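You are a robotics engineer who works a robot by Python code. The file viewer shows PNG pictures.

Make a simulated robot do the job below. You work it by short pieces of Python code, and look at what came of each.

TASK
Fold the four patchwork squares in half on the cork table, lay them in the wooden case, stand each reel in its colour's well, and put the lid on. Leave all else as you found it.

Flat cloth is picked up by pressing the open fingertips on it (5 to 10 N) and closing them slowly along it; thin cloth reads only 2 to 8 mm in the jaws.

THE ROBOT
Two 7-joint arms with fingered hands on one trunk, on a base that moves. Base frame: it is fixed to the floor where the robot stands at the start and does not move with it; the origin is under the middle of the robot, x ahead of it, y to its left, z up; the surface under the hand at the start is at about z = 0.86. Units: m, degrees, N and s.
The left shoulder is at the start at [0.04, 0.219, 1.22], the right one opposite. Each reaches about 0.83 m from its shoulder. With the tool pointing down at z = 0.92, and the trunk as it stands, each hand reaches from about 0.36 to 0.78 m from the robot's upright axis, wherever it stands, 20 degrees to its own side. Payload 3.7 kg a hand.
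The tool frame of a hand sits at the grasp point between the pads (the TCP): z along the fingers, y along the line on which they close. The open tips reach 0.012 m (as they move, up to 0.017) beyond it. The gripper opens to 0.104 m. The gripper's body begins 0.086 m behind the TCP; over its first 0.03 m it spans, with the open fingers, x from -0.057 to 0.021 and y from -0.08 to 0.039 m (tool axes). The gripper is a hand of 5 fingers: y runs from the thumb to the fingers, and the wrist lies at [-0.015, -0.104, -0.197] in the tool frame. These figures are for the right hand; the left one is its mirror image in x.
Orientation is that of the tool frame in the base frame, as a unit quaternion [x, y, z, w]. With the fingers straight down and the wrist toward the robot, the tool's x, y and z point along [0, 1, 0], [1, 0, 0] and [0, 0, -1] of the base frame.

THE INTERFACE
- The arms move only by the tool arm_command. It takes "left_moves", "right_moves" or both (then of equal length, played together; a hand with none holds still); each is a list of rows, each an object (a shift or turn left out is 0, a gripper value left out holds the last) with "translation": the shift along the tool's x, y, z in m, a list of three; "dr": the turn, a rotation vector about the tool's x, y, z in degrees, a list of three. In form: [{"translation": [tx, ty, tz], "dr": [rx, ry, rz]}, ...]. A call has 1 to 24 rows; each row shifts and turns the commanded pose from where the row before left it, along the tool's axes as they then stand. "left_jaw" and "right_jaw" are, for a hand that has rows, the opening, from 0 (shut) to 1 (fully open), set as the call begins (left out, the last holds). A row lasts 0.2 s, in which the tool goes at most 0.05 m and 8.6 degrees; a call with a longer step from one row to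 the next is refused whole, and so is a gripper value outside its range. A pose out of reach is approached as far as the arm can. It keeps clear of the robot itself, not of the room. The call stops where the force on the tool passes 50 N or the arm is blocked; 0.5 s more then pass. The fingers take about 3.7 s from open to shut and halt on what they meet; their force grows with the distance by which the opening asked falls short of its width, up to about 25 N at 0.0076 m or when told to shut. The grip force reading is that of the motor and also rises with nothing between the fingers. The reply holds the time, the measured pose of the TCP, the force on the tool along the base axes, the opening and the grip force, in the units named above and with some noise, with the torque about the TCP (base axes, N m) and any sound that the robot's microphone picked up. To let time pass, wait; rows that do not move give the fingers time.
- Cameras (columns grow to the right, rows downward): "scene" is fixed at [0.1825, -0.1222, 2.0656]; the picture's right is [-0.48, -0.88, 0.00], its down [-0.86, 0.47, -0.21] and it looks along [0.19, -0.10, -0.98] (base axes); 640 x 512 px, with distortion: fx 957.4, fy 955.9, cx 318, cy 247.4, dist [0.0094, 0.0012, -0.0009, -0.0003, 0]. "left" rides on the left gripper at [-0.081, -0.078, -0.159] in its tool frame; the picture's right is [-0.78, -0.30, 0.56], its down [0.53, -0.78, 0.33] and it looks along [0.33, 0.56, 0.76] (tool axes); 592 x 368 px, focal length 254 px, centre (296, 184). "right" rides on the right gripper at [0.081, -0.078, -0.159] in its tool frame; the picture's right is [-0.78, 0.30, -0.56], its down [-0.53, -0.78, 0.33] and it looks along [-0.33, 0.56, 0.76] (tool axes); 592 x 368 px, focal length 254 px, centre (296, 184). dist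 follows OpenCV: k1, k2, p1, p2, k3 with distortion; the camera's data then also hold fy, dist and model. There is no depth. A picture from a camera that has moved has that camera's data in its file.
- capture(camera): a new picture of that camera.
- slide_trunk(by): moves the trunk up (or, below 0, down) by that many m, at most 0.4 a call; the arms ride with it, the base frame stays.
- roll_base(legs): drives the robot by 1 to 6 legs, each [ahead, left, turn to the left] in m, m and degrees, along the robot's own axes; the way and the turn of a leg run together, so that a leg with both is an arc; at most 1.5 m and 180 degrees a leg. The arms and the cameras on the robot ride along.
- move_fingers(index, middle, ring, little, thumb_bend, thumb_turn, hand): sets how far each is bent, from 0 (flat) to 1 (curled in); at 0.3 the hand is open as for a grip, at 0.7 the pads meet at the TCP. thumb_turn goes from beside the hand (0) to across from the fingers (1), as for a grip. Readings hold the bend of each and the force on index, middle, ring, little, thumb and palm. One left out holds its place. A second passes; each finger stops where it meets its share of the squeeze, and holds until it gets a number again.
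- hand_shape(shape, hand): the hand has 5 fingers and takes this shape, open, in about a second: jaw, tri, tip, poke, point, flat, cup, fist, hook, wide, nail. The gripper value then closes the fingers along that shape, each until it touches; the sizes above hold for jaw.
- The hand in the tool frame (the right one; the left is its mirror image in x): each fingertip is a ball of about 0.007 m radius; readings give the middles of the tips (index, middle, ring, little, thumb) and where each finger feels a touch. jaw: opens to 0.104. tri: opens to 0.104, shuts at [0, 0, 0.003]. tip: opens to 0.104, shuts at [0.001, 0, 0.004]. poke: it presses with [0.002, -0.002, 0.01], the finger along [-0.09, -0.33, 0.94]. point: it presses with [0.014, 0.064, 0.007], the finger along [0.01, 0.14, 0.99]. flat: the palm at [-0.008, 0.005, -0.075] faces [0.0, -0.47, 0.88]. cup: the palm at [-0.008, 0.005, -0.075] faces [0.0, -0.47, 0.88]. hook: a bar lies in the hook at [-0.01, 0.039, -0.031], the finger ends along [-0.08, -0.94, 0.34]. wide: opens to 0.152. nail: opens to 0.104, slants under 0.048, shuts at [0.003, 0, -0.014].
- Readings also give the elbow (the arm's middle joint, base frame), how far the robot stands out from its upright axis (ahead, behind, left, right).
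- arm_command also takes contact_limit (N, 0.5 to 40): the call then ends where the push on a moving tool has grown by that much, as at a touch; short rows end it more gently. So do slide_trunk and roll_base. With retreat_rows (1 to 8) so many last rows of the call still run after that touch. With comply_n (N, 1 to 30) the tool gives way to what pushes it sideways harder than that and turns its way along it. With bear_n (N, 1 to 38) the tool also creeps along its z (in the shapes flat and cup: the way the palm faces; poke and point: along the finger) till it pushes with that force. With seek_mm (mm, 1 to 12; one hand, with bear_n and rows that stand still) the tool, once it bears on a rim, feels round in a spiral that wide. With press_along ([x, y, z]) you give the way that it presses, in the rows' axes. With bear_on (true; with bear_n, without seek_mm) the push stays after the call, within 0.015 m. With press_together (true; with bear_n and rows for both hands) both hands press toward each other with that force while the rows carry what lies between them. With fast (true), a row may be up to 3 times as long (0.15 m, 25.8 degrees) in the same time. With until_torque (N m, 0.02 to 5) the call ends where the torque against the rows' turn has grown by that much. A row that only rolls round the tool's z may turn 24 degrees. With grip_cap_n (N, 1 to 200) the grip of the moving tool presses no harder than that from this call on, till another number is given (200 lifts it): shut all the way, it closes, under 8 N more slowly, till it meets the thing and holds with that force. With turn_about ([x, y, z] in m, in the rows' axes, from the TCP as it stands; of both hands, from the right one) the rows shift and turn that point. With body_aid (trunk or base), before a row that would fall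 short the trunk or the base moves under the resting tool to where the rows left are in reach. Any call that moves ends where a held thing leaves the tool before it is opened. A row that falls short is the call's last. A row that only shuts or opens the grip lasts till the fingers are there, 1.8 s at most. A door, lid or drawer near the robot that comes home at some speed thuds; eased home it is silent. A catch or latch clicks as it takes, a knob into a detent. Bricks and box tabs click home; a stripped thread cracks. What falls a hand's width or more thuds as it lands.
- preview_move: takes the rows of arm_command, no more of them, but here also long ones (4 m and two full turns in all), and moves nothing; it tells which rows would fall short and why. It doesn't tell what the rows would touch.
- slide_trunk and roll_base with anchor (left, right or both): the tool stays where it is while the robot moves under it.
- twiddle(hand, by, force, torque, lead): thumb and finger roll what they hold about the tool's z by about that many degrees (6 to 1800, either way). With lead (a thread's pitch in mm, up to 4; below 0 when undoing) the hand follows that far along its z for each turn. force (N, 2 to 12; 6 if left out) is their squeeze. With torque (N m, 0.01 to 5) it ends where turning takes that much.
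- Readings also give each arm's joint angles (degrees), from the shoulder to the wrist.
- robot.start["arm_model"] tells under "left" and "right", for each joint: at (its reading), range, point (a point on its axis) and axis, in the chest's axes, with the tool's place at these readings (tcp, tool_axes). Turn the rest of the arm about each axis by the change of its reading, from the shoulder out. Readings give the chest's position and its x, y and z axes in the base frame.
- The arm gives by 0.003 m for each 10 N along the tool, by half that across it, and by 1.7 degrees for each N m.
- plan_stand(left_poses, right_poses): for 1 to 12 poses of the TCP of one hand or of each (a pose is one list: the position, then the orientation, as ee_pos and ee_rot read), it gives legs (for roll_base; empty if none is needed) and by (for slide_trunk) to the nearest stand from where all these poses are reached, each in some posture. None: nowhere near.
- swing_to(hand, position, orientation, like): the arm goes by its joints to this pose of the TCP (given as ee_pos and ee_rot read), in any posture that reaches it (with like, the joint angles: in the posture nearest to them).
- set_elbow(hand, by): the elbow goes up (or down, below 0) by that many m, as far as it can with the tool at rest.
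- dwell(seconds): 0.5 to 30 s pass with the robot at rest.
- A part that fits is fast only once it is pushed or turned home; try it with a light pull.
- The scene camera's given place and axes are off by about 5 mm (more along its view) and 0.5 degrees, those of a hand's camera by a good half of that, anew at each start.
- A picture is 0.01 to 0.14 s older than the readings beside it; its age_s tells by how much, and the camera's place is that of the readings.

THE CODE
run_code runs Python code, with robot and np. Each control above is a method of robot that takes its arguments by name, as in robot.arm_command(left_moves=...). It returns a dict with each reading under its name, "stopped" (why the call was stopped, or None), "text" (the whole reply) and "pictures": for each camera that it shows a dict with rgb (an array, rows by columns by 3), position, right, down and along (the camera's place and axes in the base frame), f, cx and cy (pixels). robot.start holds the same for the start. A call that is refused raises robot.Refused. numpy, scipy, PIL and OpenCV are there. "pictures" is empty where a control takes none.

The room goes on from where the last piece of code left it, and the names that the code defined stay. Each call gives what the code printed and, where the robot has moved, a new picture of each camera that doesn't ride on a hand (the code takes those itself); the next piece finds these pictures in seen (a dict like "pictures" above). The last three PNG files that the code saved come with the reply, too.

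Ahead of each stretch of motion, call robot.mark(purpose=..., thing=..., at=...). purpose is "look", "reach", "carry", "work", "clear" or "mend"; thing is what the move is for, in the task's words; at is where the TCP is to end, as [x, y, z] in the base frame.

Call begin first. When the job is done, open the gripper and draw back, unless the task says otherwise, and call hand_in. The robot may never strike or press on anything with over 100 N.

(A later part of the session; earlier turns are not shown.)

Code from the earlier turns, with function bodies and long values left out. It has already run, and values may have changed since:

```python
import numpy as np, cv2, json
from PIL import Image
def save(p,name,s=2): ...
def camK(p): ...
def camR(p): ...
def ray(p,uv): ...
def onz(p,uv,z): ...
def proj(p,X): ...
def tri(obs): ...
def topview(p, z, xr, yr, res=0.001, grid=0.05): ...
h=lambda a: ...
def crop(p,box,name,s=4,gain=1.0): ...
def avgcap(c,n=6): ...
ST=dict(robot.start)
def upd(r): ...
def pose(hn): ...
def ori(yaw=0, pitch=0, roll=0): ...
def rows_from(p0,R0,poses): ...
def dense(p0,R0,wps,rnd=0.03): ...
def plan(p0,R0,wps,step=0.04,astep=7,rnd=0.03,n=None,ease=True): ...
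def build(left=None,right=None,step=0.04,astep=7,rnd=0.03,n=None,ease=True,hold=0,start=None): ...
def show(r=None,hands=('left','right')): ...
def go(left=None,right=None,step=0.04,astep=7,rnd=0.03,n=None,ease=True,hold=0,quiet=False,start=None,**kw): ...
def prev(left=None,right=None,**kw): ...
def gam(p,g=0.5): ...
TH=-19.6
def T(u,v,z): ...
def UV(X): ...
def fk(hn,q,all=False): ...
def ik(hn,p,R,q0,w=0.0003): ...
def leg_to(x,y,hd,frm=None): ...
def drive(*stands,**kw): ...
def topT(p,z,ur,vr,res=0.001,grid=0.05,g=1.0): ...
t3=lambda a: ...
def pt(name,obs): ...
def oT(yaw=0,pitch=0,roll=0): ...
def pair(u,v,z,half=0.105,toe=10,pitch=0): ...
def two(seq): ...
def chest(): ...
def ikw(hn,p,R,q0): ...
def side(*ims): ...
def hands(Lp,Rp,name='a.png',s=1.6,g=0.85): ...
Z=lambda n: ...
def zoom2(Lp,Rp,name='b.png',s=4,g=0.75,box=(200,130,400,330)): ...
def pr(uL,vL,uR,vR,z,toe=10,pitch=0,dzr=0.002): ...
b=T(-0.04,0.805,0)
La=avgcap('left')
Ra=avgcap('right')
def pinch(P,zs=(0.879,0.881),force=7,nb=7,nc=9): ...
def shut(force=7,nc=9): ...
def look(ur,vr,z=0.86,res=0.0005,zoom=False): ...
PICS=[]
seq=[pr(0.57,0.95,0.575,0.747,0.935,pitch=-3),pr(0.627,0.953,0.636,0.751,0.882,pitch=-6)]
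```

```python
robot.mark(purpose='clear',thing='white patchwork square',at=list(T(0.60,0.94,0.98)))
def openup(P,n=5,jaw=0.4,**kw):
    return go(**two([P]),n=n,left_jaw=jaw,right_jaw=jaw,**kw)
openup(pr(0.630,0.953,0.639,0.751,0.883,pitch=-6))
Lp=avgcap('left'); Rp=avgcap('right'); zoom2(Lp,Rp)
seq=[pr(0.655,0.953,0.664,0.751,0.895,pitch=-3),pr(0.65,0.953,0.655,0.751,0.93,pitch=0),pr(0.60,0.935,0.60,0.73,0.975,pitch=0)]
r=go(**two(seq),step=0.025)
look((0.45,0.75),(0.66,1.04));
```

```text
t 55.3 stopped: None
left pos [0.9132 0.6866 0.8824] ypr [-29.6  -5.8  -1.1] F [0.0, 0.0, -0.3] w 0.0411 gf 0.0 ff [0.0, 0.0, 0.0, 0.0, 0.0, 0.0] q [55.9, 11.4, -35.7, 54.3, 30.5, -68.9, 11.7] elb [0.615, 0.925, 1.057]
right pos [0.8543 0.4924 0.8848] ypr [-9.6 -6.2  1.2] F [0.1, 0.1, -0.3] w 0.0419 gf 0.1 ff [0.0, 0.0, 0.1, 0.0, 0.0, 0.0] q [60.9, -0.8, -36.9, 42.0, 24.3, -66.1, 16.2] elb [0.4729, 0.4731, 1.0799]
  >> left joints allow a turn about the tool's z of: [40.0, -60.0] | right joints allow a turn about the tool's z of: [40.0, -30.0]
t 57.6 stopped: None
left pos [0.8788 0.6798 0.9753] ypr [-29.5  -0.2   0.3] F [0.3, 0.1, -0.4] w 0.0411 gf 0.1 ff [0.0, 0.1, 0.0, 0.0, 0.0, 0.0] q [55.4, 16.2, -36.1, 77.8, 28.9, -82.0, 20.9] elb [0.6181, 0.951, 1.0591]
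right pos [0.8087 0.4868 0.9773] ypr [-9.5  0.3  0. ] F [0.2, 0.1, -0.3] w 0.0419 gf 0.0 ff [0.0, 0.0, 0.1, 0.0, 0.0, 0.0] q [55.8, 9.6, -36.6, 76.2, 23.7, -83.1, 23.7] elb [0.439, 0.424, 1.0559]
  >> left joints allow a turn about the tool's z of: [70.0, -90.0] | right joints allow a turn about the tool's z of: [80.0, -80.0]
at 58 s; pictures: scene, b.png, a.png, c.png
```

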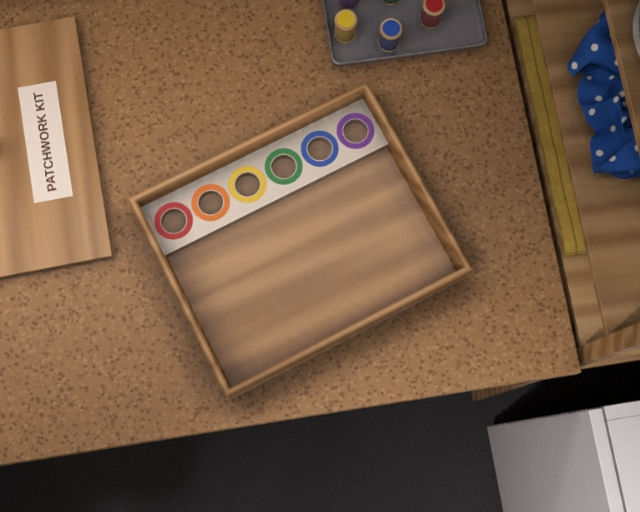

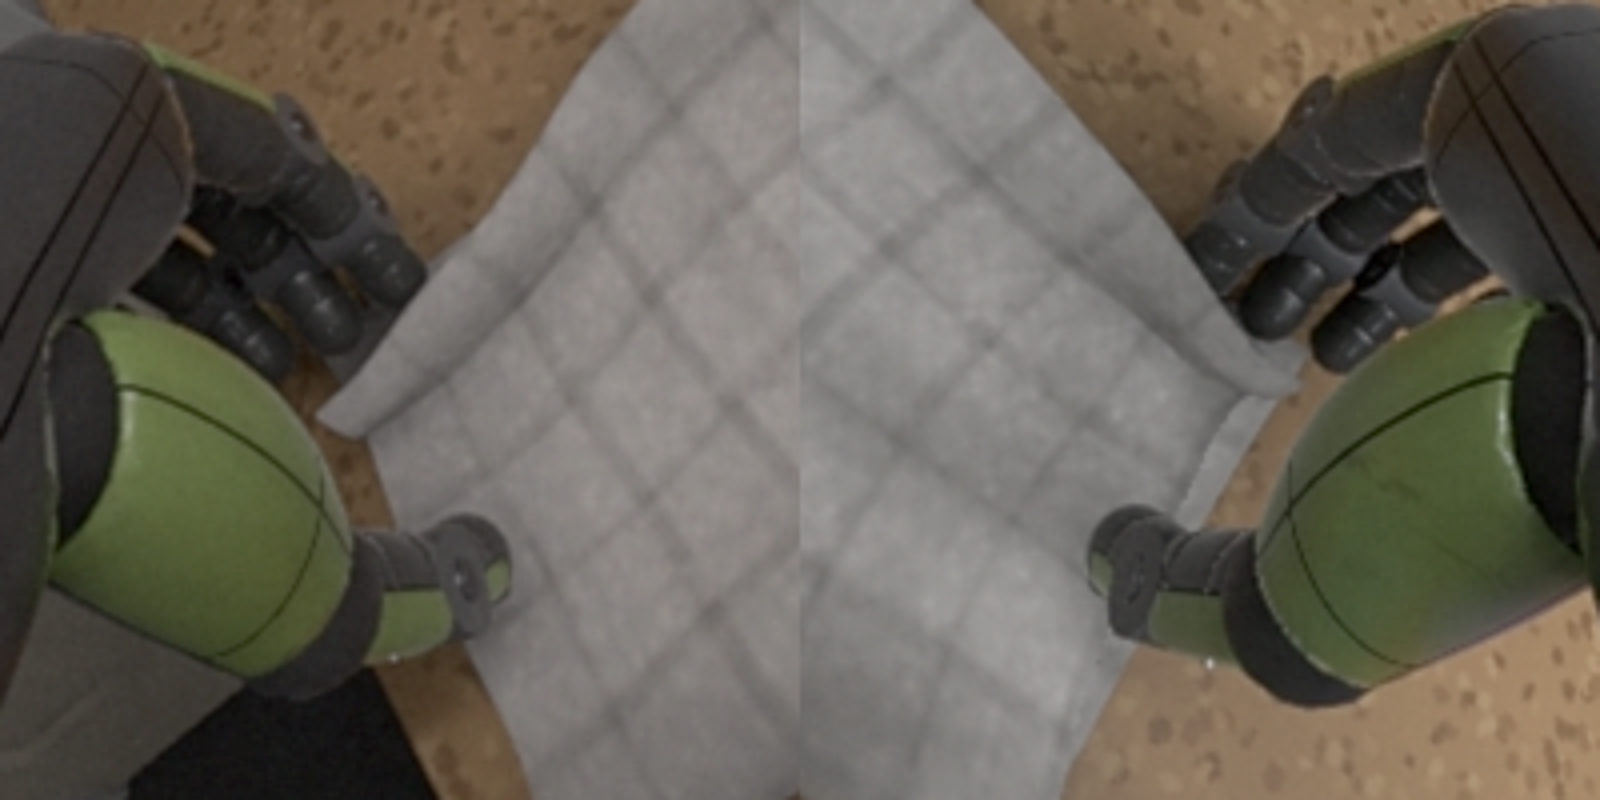

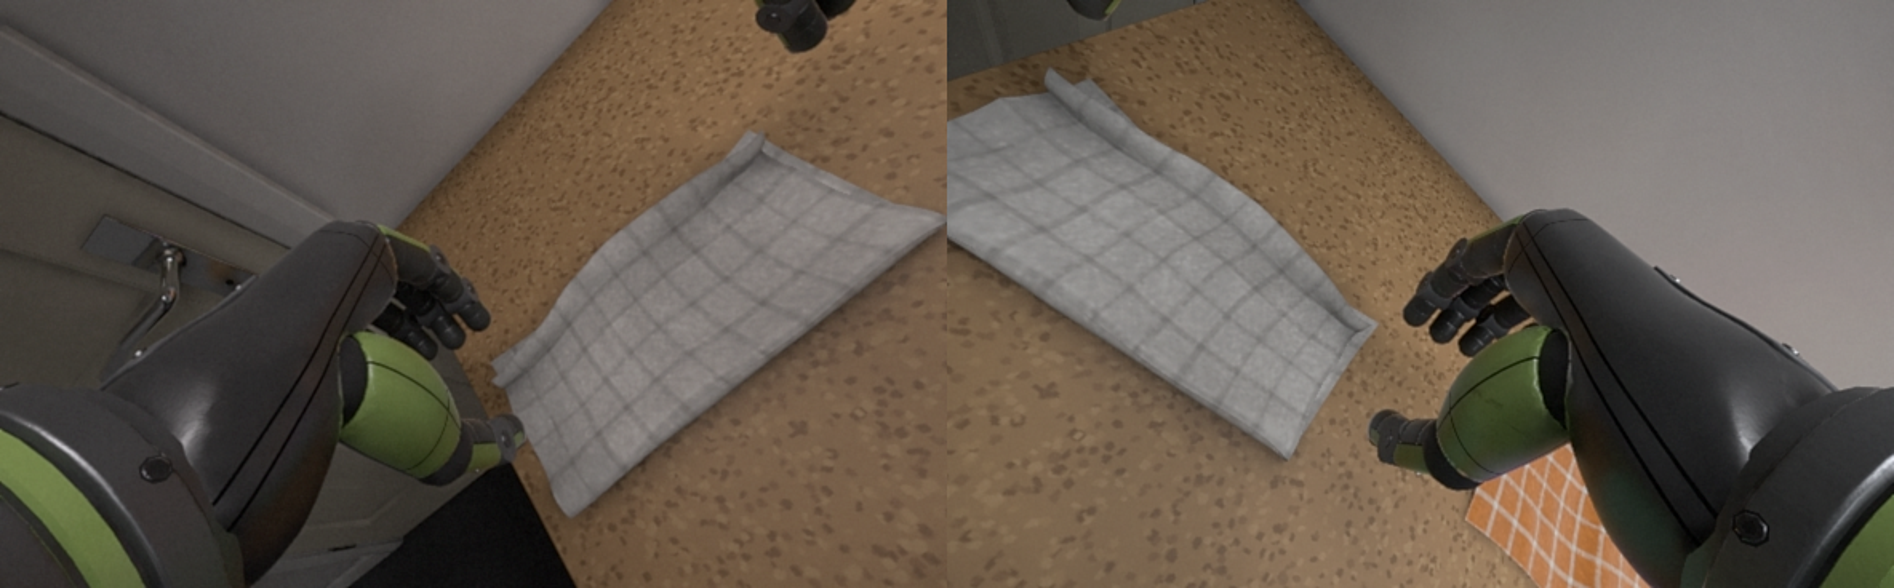

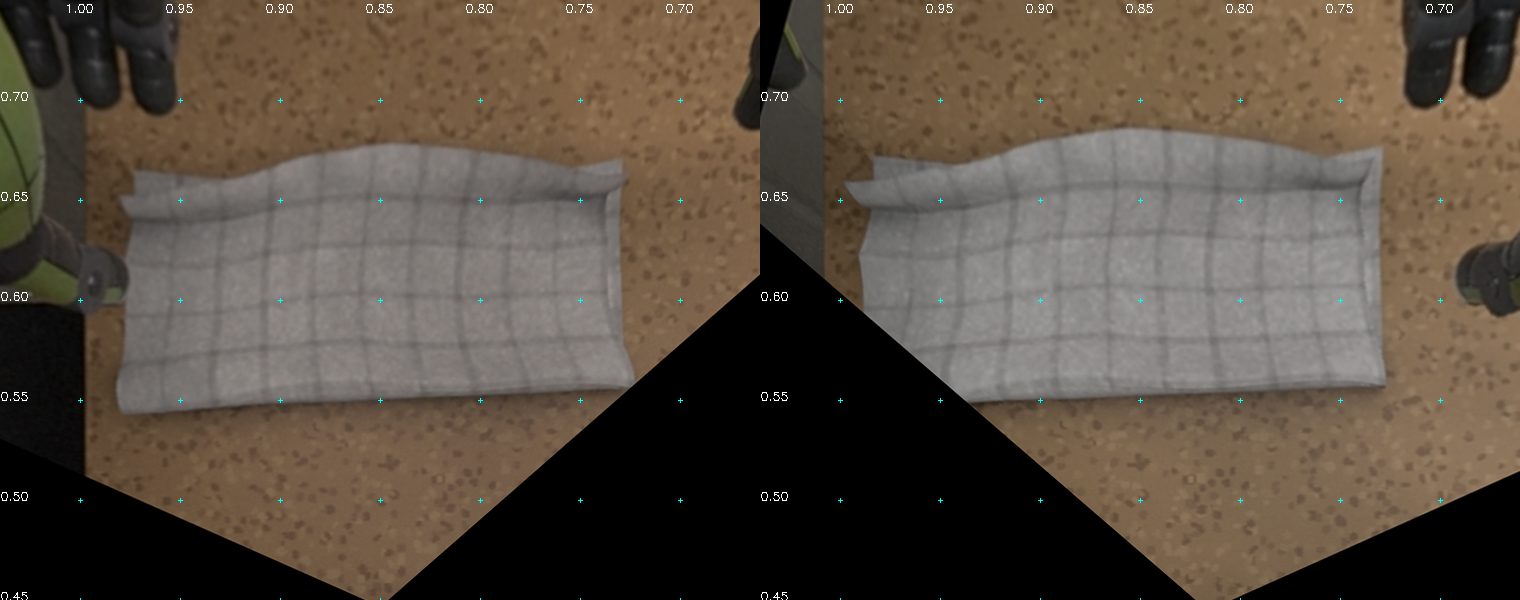

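```python
b=T(-0.065,0.50,0)
robot.mark(purpose='reach',thing='purple patchwork square',at=list(T(0.327,0.563,0.87)))
r=drive((b[0],b[1],TH))
Lp,Rp=avgcap('left'),avgcap('right'); PICS.append((Lp,Rp,dict(ST)))
Image.fromarray(side(*[topT(p,0.86,(0.40,0.92),(0.1,0.8),res=0.001,g=0.85) for p in (Lp,Rp)])).save('b.png')
r=go(**two([pr(0.325,0.563,0.325,0.36,0.93)]),step=0.045)
look((0.22,0.62),(0.28,0.66));
```

```text
legs [[-0.026 -0.308  0.   ]] base [0.1035, 0.4856, -19.8] uv [-0.0654  0.4922  0.    ]
t 60.3 stopped: None
left pos [0.7492 0.3908 0.9755] ypr [-29.6  -0.2   0.3] F [0.1, 0.1, -0.5] w 0.0411 gf 0.0 ff [0.1, 0.0, 0.0, 0.0, 0.0, 0.1] q [55.4, 16.1, -36.1, 77.8, 28.9, -82.0, 20.9] elb [0.49, 0.6629, 1.0591]
right pos [0.6796 0.1982 0.9775] ypr [-9.7  0.3  0. ] F [0.0, 0.1, -0.4] w 0.0419 gf 0.1 ff [0.0, 0.0, 0.0, 0.0, 0.1, 0.0] q [55.9, 9.5, -36.6, 76.0, 23.7, -83.1, 23.7] elb [0.3101, 0.1371, 1.0572]
t 62.2 stopped: None
left pos [0.4954 0.4226 0.9299] ypr [-29.5  -0.1   0.3] F [0.4, 0.1, -0.2] w 0.0411 gf 0.0 ff [0.0, 0.0, 0.0, 0.1, 0.1, 0.0] q [27.8, 22.2, -45.9, 131.6, 12.7, -104.5, 45.2] elb [0.3951, 0.7279, 0.9619]
right pos [0.4272 0.2297 0.9328] ypr [-9.5  0.2  0. ] F [0.5, 0.0, -0.4] w 0.0419 gf 0.1 ff [0.0, 0.1, 0.0, 0.1, 0.0, 0.1] q [24.0, 33.9, -37.6, 135.8, 21.5, -98.3, 43.3] elb [0.1309, 0.067, 0.979]
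  >> left joints allow a turn about the tool's z of: [250.0, -10.0] | right joints allow a turn about the tool's z of: [20.0, -240.0]
at 62 s; pictures: scene, b.png, a.png, c.png
```

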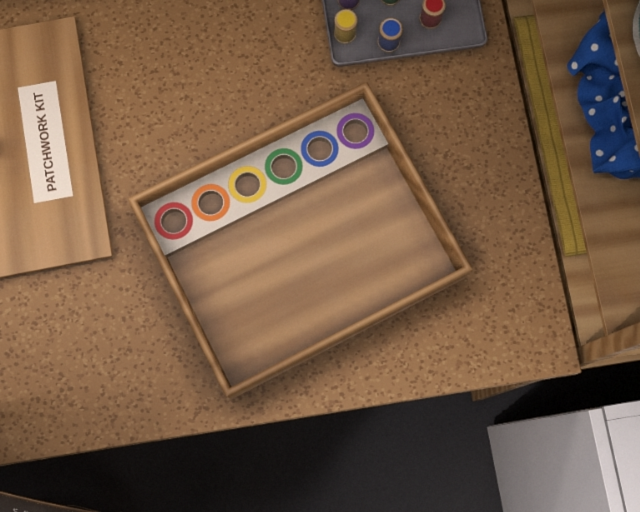

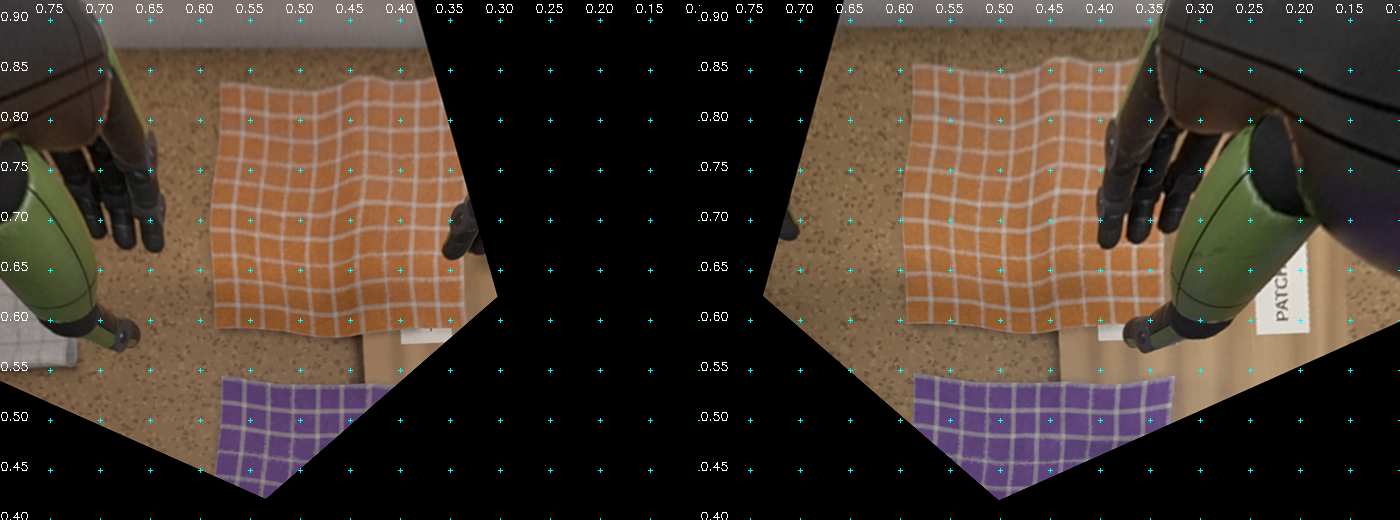

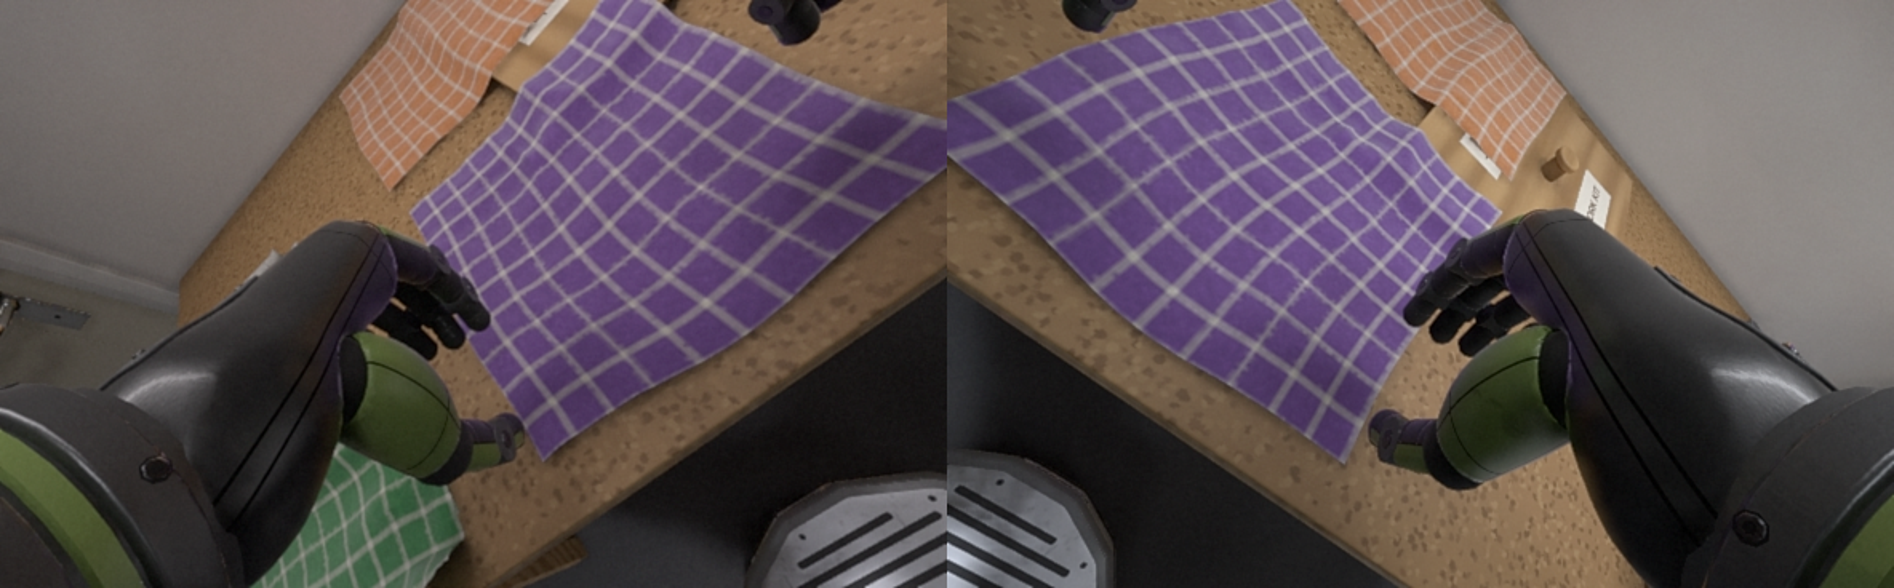

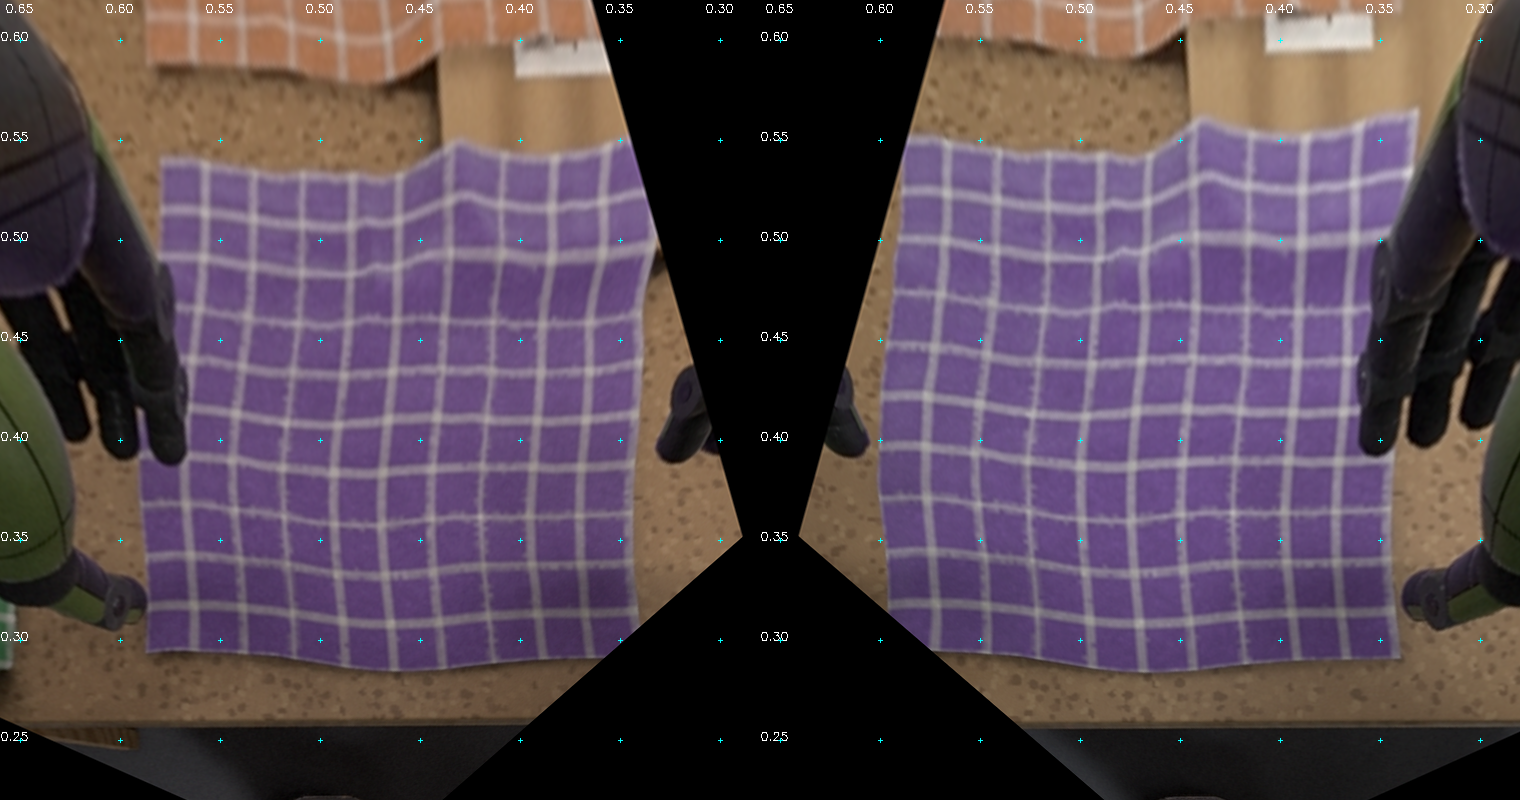

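```python
pinch(pr(0.325,0.565,0.324,0.362,0.87),zs=(0.877,0.879),nb=6)
robot.mark(purpose='work',thing='purple patchwork square',at=list(T(0.305,0.565,0.948)))
shut()
seq=[pr(0.315,0.565,0.315,0.362,0.90),pr(0.305,0.565,0.305,0.362,0.95)]
prev(**two(seq),step=0.018)
r=go(**two(seq),step=0.018)
look((0.22,0.62),(0.28,0.66),zoom=True);
```

```text
t 65.1 stopped: None
left pos [0.495  0.4224 0.8694] ypr [-29.6  -0.   -0.3] F [-0.3, 0.4, 7.1] w 0.0436 gf 7.1 ff [0.0, 0.0, 0.1, 0.1, 2.7, 0.0] q [21.3, 25.5, -49.1, 126.1, 7.9, -91.8, 46.6] elb [0.369, 0.7552, 0.9517]
right pos [0.4261 0.2329 0.8708] ypr [-9.5 -0.   0.2] F [-0.1, 0.5, 7.1] w 0.0426 gf 0.1 ff [0.1, 0.0, 0.1, 0.1, 0.2, 0.0] q [17.0, 35.6, -41.8, 130.1, 14.5, -86.4, 44.1] elb [0.0979, 0.0708, 0.97]
  >> left joints allow a turn about the tool's z of: [240.0, -50.0] | right joints allow a turn about the tool's z of: [60.0, -240.0]
t 66.2 stopped: stopped in row 1 (left hand): the held thing left the tool; the commanded pose is now the measured one
left pos [0.4958 0.4216 0.8694] ypr [-29.6   0.3  -0.3] F [0.0, 0.7, 5.4] w 0.0129 gf 0.0 ff [0.0, 0.1, 0.1, 0.1, 3.6, 0.0] q [21.1, 25.6, -49.2, 126.2, 7.5, -91.5, 46.7] elb [0.3682, 0.7549, 0.952]
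right pos [0.427  0.2323 0.8712] ypr [-9.5 -0.3  0.2] F [0.7, 0.1, 0.8] w 0.0256 gf 0.0 ff [0.1, 0.0, 0.0, 0.0, 0.0, 0.0] q [17.1, 35.6, -41.7, 130.1, 14.8, -86.6, 44.0] elb [0.099, 0.0711, 0.9709]
  >> left joints allow a turn about the tool's z of: [240.0, -50.0] | right joints allow a turn about the tool's z of: [60.0, -240.0] | stopped in row 1 (left hand): the held thing left the tool; the commanded pose is now the measured one
6 rows: every row is in reach
left fingertips at the last pose, as now bent (base frame): [[0.485, 0.418, 0.944], [0.494, 0.433, 0.944], [0.5, 0.449, 0.947], [0.51, 0.461, 0.96], [0.469, 0.435, 0.946]]
right fingertips at the last pose, as now bent (base frame): [[0.424, 0.243, 0.947], [0.42, 0.226, 0.947], [0.417, 0.21, 0.951], [0.418, 0.194, 0.963], [0.381, 0.244, 0.948]]
t 68.0 stopped: None
left pos [0.4769 0.4298 0.9481] ypr [-29.5   0.1   0.2] F [0.3, 0.2, -0.4] w 0.0 gf 2.7 ff [0.0, 0.0, 0.1, 0.0, 0.0, 0.0] q [28.1, 21.3, -45.6, 136.5, 12.9, -110.0, 46.0] elb [0.3951, 0.7231, 0.9609]
right pos [0.4082 0.2394 0.9512] ypr [-9.4  0.2  0. ] F [0.3, 0.2, -0.5] w 0.0 gf 3.2 ff [0.1, 0.1, 0.1, 0.1, 0.0, 0.1] q [24.8, 33.3, -37.6, 141.0, 22.2, -104.1, 45.1] elb [0.136, 0.0679, 0.9799]
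  >> left joints allow a turn about the tool's z of: [250.0, -10.0] | right joints allow a turn about the tool's z of: [10.0, -250.0]
at 69 s; pictures: scene, a.png, b.png, c.png
```

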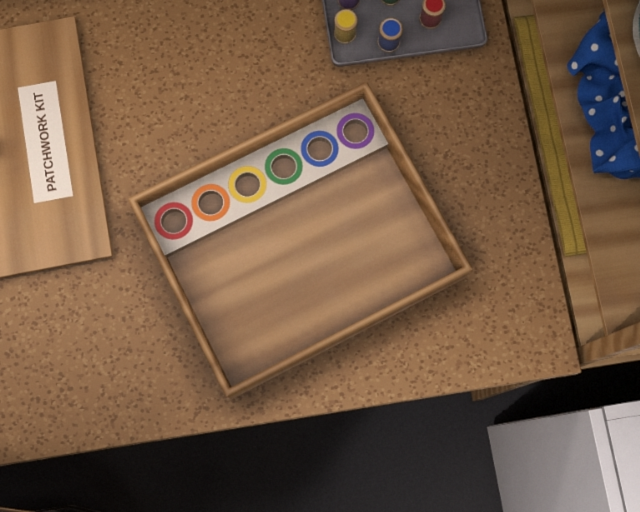

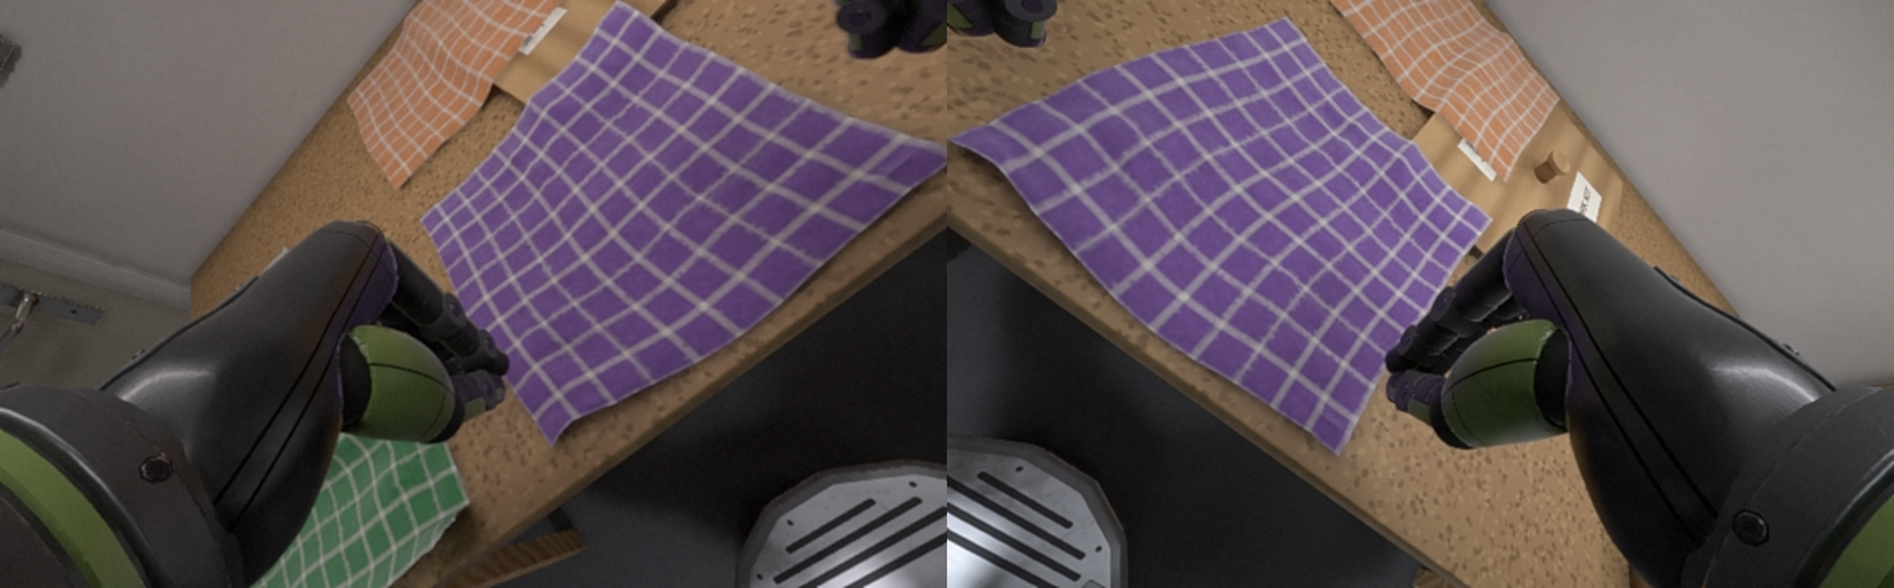

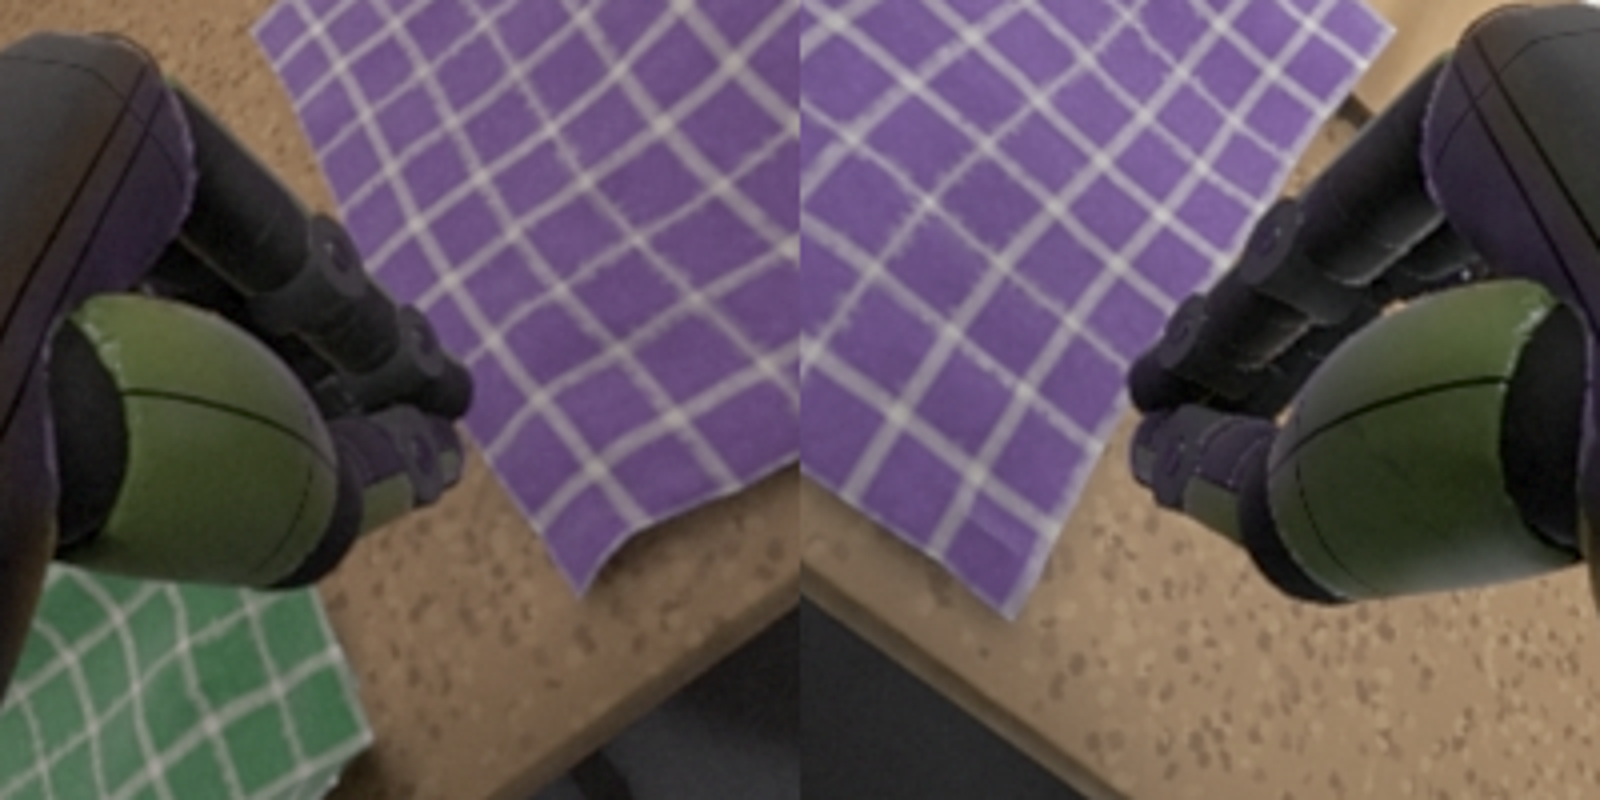

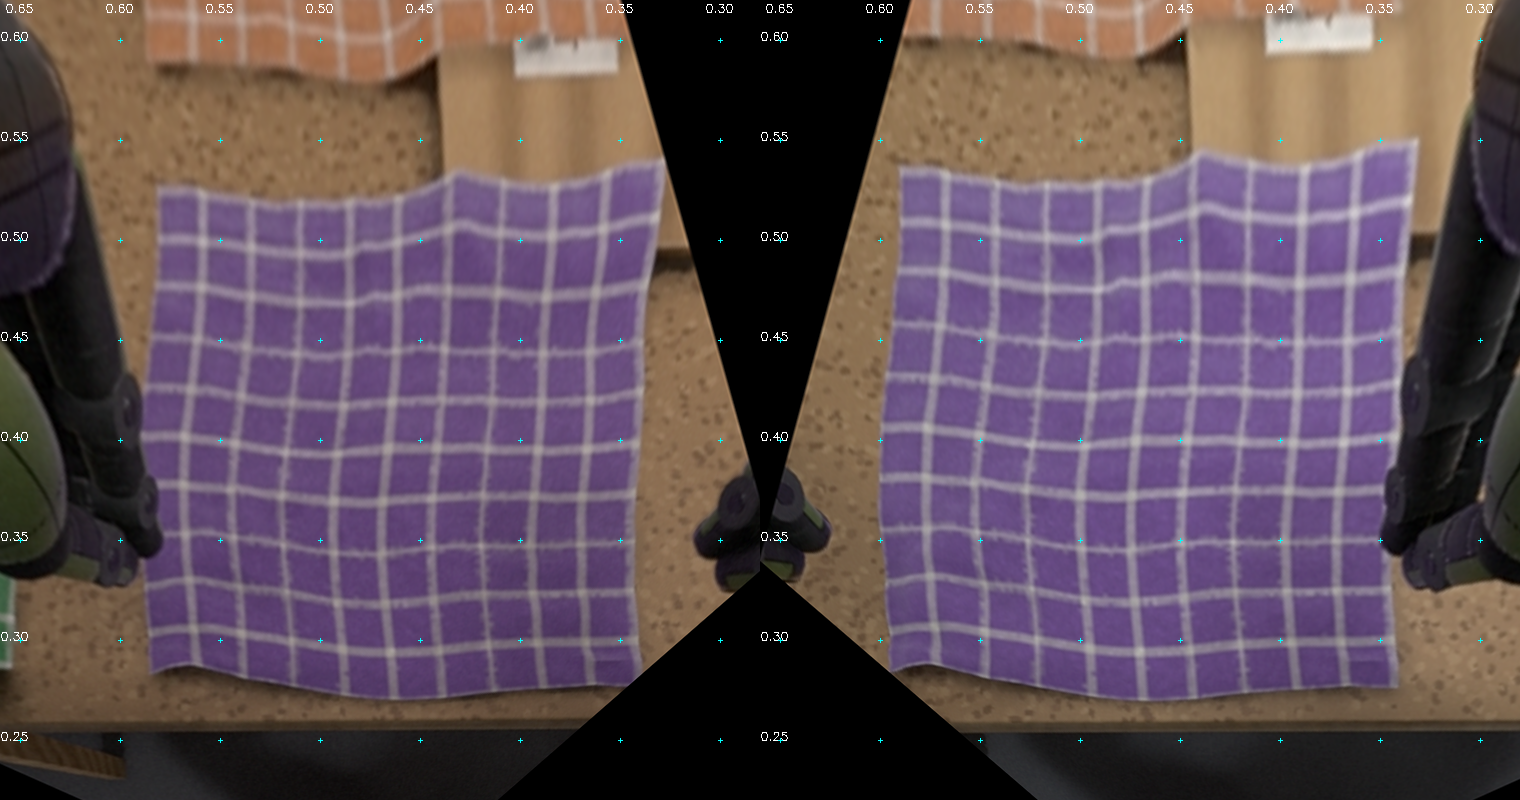

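```python
def shut(force=7,nc=6):
    for k in range(4):
        r=upd(robot.arm_command(left_moves=Z(nc),right_moves=Z(nc),bear_n=force,left_jaw=0,right_jaw=0)); show(r)
        if not r['stopped']: break
    ok=min(ST['left_gripper_force'],ST['right_gripper_force'])>12
    print('held',ok); return ok
robot.mark(purpose='mend',thing='purple patchwork square',at=list(T(0.314,0.563,0.87)))
P=pr(0.314,0.563,0.309,0.362,0.877)
r=go(**two([P]),n=8,left_jaw=0.4,right_jaw=0.4)
r=upd(robot.arm_command(left_moves=Z(6),right_moves=Z(6),bear_n=7)); show(r)
robot.mark(purpose='work',thing='purple patchwork square',at=list(T(0.305,0.565,0.948)))
if shut():
    seq=[pr(0.311,0.564,0.308,0.362,0.90),pr(0.305,0.565,0.305,0.362,0.95)]
    r=go(**two(seq),step=0.018)
look((0.22,0.62),(0.28,0.66),zoom=True);
```

```text
t 70.7 stopped: None
left pos [0.4841 0.4249 0.8766] ypr [-29.6  -0.2  -0.1] F [0.1, 0.1, -0.5] w 0.042 gf 0.0 ff [0.0, 0.0, 0.1, 0.0, 0.0, 0.0] q [21.1, 25.5, -49.7, 128.8, 7.5, -94.5, 47.3] elb [0.368, 0.7542, 0.9509]
right pos [0.4115 0.2373 0.8793] ypr [-9.7 -0.   0. ] F [0.2, 0.1, -0.4] w 0.0402 gf 0.1 ff [0.0, 0.0, 0.1, 0.0, 0.1, 0.0] q [15.5, 35.9, -41.4, 133.9, 13.5, -89.3, 44.8] elb [0.0911, 0.0721, 0.969]
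  >> left joints allow a turn about the tool's z of: [250.0, -50.0] | right joints allow a turn about the tool's z of: [60.0, -250.0]
t 72.1 stopped: None
left pos [0.4843 0.4243 0.8698] ypr [-29.6  -0.   -0.3] F [0.1, 0.7, 7.9] w 0.0426 gf 0.0 ff [0.0, 0.0, 0.0, 0.0, 5.1, 0.0] q [20.4, 25.7, -50.0, 127.8, 6.8, -92.8, 47.4] elb [0.365, 0.7572, 0.95]
right pos [0.4118 0.2367 0.8708] ypr [-9.8  0.2  0. ] F [0.5, -0.2, 7.2] w 0.0408 gf 0.0 ff [0.2, 0.0, 0.0, 0.0, 2.0, 0.0] q [14.5, 36.1, -41.6, 132.8, 12.5, -87.2, 44.8] elb [0.086, 0.0719, 0.9679]
  >> left joints allow a turn about the tool's z of: [250.0, -50.0] | right joints allow a turn about the tool's z of: [60.0, -250.0]
t 76.1 stopped: None
left pos [0.4831 0.4231 0.8698] ypr [-29.7   0.1  -0.5] F [-1.6, -2.7, 6.0] w 0.0004 gf 25.2 ff [1.4, 0.0, 0.0, 0.0, 0.0, 0.0] q [20.2, 25.7, -50.0, 128.0, 6.7, -92.5, 47.5] elb [0.3641, 0.7572, 0.9502]
right pos [0.4121 0.2374 0.8718] ypr [-9.7  0.2  0.1] F [0.4, 0.7, 7.3] w 0.0 gf 25.0 ff [0.0, 0.0, 0.1, 0.0, 0.5, 0.1] q [14.6, 35.9, -41.7, 132.9, 12.4, -87.4, 44.7] elb [0.0869, 0.073, 0.9681]
  >> left joints allow a turn about the tool's z of: [250.0, -50.0] | right joints allow a turn about the tool's z of: [60.0, -250.0]
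held True
t 77.8 stopped: None
left pos [0.4776 0.431  0.9457] ypr [-29.7  -0.4   0.4] F [-0.5, -1.7, -0.4] w 0.0 gf 24.5 ff [0.0, 0.0, 0.1, 0.0, 0.0, 0.1] q [28.1, 21.5, -45.6, 136.2, 13.3, -109.9, 45.8] elb [0.396, 0.7241, 0.9612]
right pos [0.4089 0.2388 0.9482] ypr [-9.7 -0.   0. ] F [0.8, 1.8, -0.4] w 0.0 gf 25.2 ff [0.0, 0.0, 0.1, 0.0, 0.0, 0.1] q [24.1, 32.6, -37.1, 140.5, 21.5, -104.2, 44.5] elb [0.1349, 0.0711, 0.9771]
  >> left joints allow a turn about the tool's z of: [250.0, -10.0] | right joints allow a turn about the tool's z of: [10.0, -250.0]
at 78 s; pictures: scene, a.png, b.png, c.png
```

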